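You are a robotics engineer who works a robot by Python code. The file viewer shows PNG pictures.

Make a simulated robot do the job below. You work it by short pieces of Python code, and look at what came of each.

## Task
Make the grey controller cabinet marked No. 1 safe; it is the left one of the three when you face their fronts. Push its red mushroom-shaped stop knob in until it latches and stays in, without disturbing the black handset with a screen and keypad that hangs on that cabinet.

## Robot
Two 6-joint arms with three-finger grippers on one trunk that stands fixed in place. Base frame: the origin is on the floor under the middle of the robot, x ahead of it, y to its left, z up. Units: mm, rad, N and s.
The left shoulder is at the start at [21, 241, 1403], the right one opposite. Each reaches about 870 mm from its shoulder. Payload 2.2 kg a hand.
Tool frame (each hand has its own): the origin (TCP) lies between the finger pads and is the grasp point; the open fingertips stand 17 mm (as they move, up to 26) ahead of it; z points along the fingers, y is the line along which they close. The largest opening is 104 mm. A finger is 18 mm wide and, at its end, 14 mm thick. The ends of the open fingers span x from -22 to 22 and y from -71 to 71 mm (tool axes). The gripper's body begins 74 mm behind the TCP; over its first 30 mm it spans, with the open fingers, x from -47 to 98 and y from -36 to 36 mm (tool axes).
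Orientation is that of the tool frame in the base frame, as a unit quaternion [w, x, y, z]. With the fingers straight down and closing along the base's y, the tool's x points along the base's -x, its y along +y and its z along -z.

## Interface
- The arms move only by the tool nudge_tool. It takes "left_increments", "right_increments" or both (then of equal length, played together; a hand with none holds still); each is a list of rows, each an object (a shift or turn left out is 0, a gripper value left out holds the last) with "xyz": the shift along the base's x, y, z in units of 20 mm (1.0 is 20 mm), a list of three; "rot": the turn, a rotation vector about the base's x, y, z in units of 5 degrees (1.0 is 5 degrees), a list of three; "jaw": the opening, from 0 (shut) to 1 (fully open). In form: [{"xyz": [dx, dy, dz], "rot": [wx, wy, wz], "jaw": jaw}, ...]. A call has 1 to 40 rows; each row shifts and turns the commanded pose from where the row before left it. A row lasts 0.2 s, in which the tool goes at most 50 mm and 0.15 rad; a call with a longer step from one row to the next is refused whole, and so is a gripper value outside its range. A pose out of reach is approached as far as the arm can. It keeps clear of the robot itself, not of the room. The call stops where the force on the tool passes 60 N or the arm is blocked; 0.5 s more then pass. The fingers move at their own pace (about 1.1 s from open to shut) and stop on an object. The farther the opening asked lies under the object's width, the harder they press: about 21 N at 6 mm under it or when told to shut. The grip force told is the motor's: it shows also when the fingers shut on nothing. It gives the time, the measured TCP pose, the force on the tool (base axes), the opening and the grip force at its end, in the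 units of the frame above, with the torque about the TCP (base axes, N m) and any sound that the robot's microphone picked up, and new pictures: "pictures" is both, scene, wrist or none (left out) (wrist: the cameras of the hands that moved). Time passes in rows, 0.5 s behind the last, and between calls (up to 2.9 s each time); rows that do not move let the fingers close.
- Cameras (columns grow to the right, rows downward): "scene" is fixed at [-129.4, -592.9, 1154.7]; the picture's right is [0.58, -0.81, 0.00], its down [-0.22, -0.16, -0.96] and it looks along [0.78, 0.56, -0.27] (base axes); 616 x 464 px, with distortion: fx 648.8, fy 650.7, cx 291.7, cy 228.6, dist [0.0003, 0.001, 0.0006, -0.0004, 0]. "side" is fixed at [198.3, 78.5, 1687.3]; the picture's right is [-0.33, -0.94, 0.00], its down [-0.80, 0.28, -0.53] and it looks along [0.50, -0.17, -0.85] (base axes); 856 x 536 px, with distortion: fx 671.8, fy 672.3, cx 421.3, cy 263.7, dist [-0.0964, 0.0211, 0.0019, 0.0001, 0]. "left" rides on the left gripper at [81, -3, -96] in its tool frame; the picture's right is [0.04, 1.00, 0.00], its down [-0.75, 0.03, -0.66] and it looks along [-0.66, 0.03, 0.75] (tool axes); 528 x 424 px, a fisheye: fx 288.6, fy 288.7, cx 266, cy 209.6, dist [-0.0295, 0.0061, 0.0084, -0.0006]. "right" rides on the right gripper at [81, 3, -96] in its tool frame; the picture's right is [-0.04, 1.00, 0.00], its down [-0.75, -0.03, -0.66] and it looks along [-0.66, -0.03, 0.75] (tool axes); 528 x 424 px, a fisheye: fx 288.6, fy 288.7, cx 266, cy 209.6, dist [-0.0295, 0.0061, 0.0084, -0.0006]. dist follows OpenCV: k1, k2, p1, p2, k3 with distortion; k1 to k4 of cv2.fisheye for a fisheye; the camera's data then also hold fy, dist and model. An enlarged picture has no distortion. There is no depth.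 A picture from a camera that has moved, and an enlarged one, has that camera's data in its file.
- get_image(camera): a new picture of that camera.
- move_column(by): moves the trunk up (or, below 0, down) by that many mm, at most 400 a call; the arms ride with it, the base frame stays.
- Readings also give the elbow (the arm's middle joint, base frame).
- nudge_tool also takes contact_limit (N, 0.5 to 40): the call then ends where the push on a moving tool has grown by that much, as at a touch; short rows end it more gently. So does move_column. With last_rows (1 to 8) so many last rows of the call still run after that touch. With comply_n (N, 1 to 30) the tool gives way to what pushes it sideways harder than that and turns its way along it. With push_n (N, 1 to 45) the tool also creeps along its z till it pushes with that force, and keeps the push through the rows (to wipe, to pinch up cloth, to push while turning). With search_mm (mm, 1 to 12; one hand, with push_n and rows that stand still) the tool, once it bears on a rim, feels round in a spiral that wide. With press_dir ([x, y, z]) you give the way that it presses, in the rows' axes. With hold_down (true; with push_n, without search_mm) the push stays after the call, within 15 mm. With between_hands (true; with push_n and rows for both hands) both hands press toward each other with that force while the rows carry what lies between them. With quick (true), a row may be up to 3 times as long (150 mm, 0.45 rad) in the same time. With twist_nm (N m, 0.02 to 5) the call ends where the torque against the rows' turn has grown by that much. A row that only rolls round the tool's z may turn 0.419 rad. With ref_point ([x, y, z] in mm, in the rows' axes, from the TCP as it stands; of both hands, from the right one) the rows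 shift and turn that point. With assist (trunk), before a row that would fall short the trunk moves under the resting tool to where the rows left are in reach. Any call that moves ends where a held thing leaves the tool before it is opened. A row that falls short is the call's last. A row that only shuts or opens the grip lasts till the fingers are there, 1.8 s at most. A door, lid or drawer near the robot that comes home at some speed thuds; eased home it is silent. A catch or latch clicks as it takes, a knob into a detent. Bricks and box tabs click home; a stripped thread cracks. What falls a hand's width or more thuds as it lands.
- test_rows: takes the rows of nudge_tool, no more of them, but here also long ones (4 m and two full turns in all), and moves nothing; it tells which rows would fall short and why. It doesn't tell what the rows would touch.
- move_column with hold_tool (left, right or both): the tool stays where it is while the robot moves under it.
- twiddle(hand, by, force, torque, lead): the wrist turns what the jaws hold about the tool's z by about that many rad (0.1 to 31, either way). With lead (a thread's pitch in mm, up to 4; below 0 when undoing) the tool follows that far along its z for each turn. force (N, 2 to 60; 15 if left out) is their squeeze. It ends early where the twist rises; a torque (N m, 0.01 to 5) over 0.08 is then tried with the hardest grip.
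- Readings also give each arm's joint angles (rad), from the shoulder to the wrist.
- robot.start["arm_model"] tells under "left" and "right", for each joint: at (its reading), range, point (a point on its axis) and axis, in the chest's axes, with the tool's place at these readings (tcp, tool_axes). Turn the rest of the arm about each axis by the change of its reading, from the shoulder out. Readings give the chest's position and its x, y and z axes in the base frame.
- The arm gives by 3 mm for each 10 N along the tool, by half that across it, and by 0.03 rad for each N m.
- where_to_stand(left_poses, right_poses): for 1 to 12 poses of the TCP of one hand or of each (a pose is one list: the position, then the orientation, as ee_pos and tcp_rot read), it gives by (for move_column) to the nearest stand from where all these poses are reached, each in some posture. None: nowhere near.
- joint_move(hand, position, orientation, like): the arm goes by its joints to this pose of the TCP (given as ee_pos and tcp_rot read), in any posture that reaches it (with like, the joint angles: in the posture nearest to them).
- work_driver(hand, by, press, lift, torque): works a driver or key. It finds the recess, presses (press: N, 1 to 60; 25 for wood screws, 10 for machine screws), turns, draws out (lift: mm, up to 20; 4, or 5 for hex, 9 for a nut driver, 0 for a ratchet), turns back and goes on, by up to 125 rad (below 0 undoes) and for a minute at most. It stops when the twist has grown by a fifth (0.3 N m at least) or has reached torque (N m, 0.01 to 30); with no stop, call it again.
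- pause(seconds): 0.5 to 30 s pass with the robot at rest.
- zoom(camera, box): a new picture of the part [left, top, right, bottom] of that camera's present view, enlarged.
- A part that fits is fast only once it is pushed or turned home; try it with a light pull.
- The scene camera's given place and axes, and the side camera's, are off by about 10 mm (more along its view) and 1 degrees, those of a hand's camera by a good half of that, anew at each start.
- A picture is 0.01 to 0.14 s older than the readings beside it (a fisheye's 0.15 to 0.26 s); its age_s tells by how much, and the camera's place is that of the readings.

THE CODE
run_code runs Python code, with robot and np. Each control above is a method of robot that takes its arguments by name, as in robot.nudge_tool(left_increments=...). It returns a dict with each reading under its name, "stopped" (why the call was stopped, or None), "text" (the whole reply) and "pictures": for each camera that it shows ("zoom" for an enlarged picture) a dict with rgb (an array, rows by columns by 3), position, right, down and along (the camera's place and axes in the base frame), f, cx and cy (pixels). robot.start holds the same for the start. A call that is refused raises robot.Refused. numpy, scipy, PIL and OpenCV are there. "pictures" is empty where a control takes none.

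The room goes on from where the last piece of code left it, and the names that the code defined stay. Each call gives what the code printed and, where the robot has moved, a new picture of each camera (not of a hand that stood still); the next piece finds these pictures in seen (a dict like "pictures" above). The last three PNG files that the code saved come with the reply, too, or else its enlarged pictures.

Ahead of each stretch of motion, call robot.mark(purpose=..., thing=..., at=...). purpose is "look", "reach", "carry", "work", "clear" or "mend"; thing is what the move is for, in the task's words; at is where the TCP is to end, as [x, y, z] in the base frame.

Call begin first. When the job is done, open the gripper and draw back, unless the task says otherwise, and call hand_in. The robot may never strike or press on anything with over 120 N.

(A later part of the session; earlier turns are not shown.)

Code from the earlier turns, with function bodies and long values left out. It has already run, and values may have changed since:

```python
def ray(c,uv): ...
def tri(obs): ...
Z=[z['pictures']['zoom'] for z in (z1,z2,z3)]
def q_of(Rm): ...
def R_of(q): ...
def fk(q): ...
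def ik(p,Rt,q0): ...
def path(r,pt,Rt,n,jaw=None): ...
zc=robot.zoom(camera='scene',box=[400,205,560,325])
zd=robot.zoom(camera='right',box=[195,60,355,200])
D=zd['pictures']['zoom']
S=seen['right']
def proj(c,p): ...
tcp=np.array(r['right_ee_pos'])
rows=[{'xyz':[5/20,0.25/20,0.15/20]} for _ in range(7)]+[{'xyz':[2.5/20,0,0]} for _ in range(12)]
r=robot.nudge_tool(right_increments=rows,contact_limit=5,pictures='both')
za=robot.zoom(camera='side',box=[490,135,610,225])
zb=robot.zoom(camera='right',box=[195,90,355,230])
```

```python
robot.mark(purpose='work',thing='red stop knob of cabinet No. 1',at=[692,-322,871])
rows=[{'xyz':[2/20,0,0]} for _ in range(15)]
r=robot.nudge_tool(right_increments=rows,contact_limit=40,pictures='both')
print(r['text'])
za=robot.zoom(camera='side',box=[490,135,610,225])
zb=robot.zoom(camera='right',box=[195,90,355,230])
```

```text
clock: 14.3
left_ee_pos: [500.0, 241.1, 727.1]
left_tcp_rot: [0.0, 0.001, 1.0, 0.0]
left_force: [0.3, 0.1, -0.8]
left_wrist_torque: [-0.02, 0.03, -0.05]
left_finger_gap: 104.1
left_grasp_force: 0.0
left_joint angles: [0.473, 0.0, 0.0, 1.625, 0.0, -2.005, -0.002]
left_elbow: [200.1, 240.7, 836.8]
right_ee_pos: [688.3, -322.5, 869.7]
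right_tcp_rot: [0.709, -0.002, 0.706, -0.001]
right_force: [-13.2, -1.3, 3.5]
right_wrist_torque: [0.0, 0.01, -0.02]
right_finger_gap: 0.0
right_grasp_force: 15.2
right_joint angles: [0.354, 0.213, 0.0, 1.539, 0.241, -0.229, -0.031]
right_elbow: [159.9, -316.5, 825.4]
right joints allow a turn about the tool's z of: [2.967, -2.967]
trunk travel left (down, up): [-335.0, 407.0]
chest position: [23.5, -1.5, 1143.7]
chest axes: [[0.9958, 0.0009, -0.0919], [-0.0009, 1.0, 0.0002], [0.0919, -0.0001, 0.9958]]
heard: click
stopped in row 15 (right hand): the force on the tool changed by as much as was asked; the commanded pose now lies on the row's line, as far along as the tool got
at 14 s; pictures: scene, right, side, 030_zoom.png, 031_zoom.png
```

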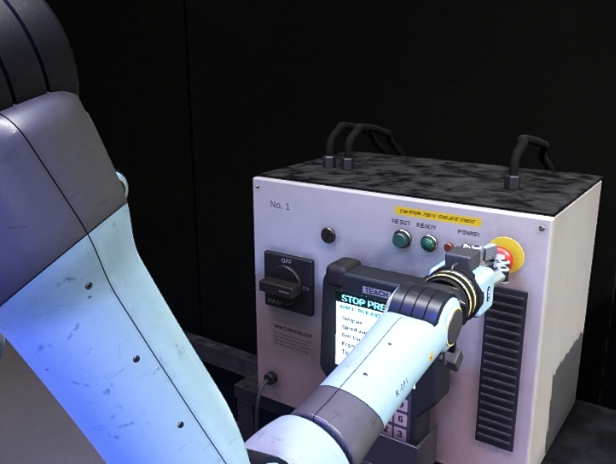

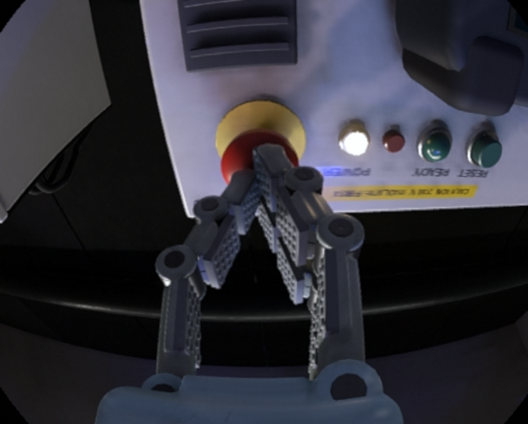

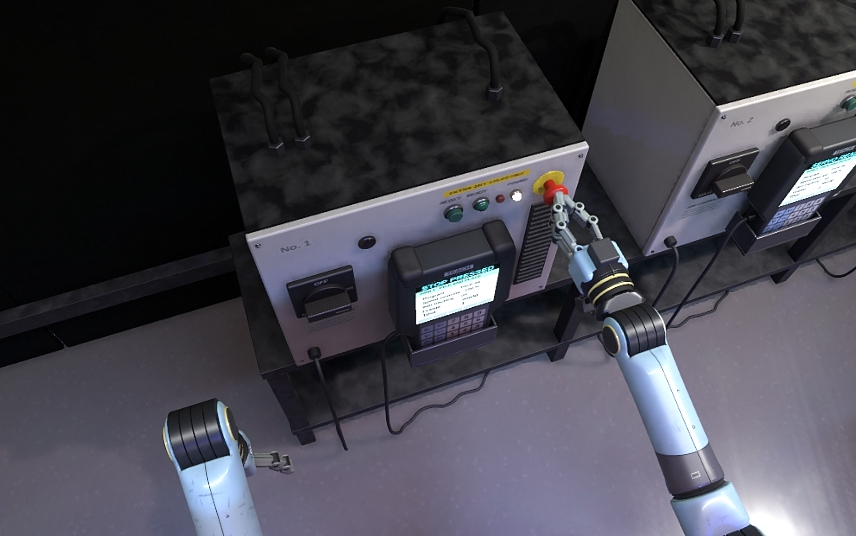

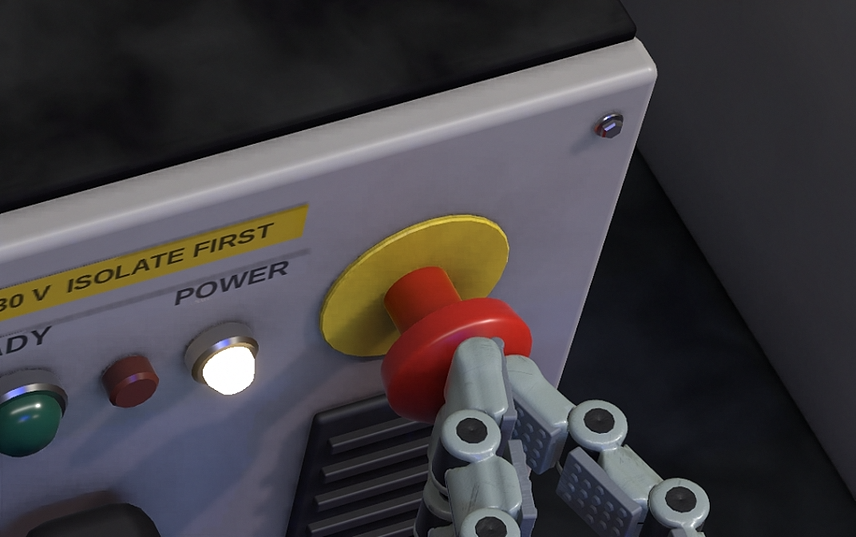

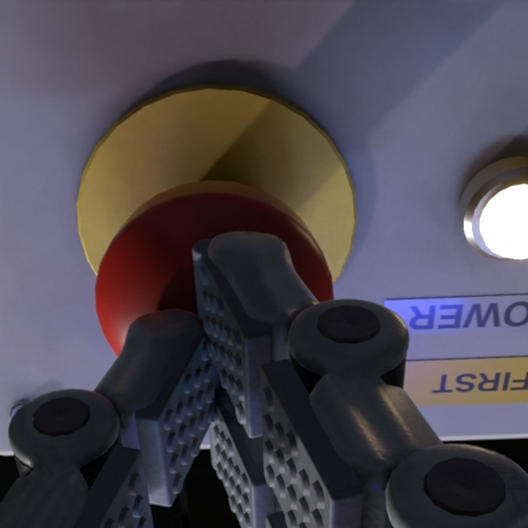

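```python
robot.mark(purpose='clear',thing='red stop knob of cabinet No. 1',at=[548,-322,871])
st=[4,9,14,18,20,20,19,16,12,8]
rows=[{'xyz':[-s/20,0,0]} for s in st]
for w in rows[3:]: w['jaw']=1
r=robot.nudge_tool(right_increments=rows,pictures='both')
print(r['text'])
za=robot.zoom(camera='side',box=[490,135,610,225])
zb=robot.zoom(camera='side',box=[230,120,630,400])
```

```text
clock: 16.8
left_ee_pos: [500.5, 240.9, 726.8]
left_tcp_rot: [0.0, 0.001, 1.0, 0.0]
left_force: [0.1, -0.2, -0.4]
left_wrist_torque: [0.03, 0.02, 0.0]
left_finger_gap: 104.1
left_grasp_force: 0.0
left_joint angles: [0.473, 0.0, 0.0, 1.627, 0.0, -2.007, 0.0]
left_elbow: [200.1, 240.7, 836.8]
right_ee_pos: [551.5, -321.8, 870.1]
right_tcp_rot: [0.708, -0.001, 0.707, -0.001]
right_force: [-0.3, 0.1, -0.4]
right_wrist_torque: [-0.01, -0.05, -0.02]
right_finger_gap: 103.4
right_grasp_force: 0.0
right_joint angles: [-0.054, 0.346, 0.0, 1.997, -0.178, -0.29, 0.51]
right_elbow: [26.6, -355.2, 817.9]
right joints allow a turn about the tool's z of: [2.443, -3.491]
trunk travel left (down, up): [-335.0, 407.0]
chest position: [25.0, -0.7, 1142.4]
chest axes: [[0.9956, 0.0, -0.0933], [0.0, 1.0, 0.0001], [0.0933, -0.0001, 0.9956]]
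at 17 s; pictures: scene, right, side, 034_zoom.png, 035_zoom.png
```

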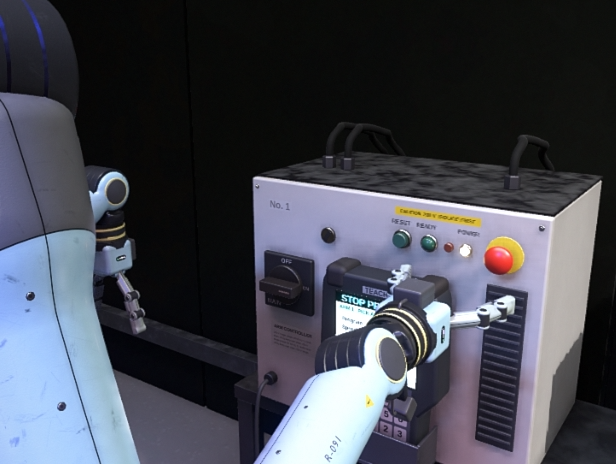

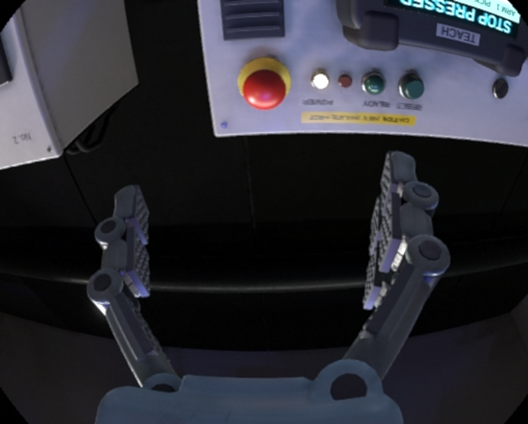

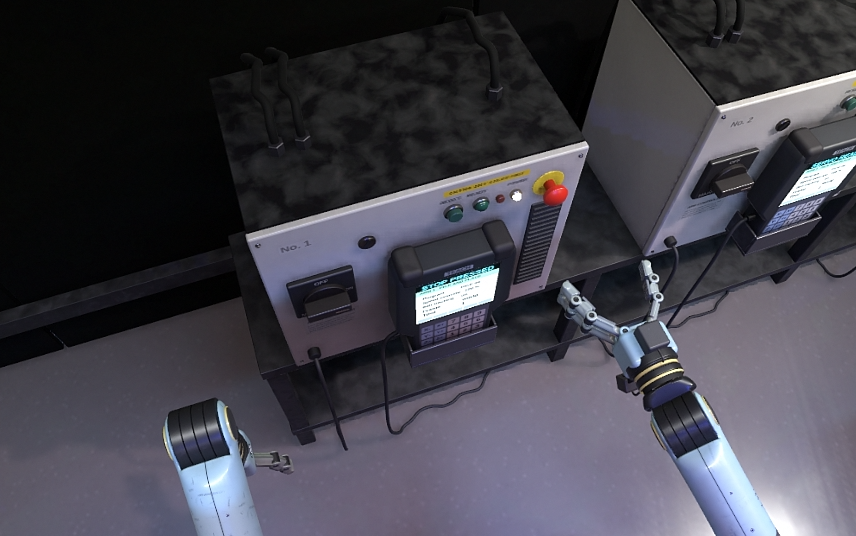

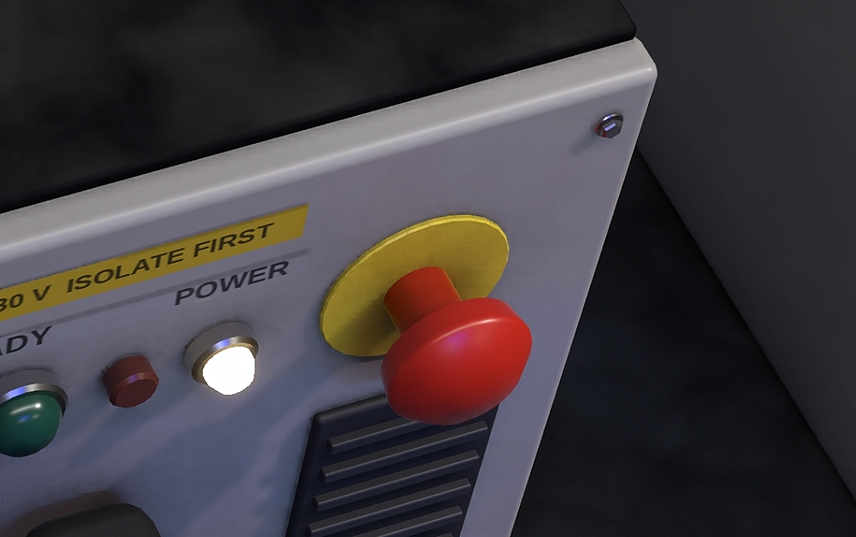

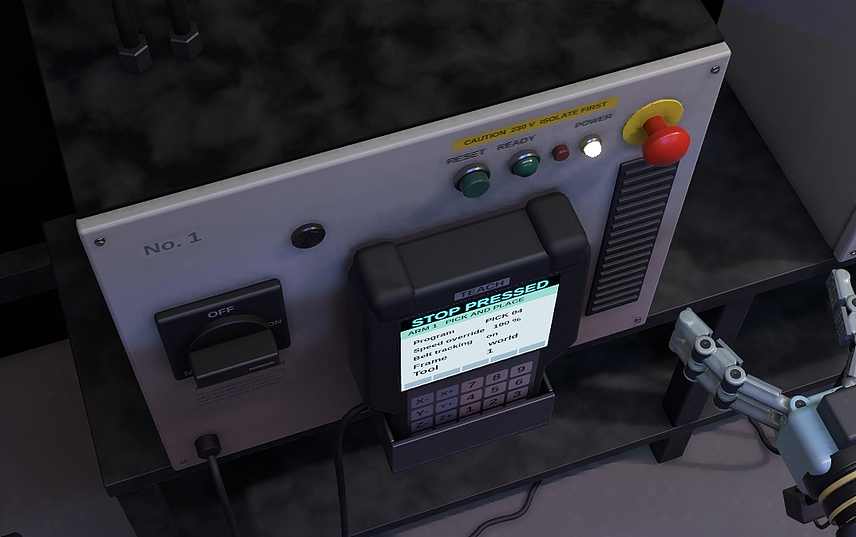

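Request:
hand_in()

```text
Handed in.
```

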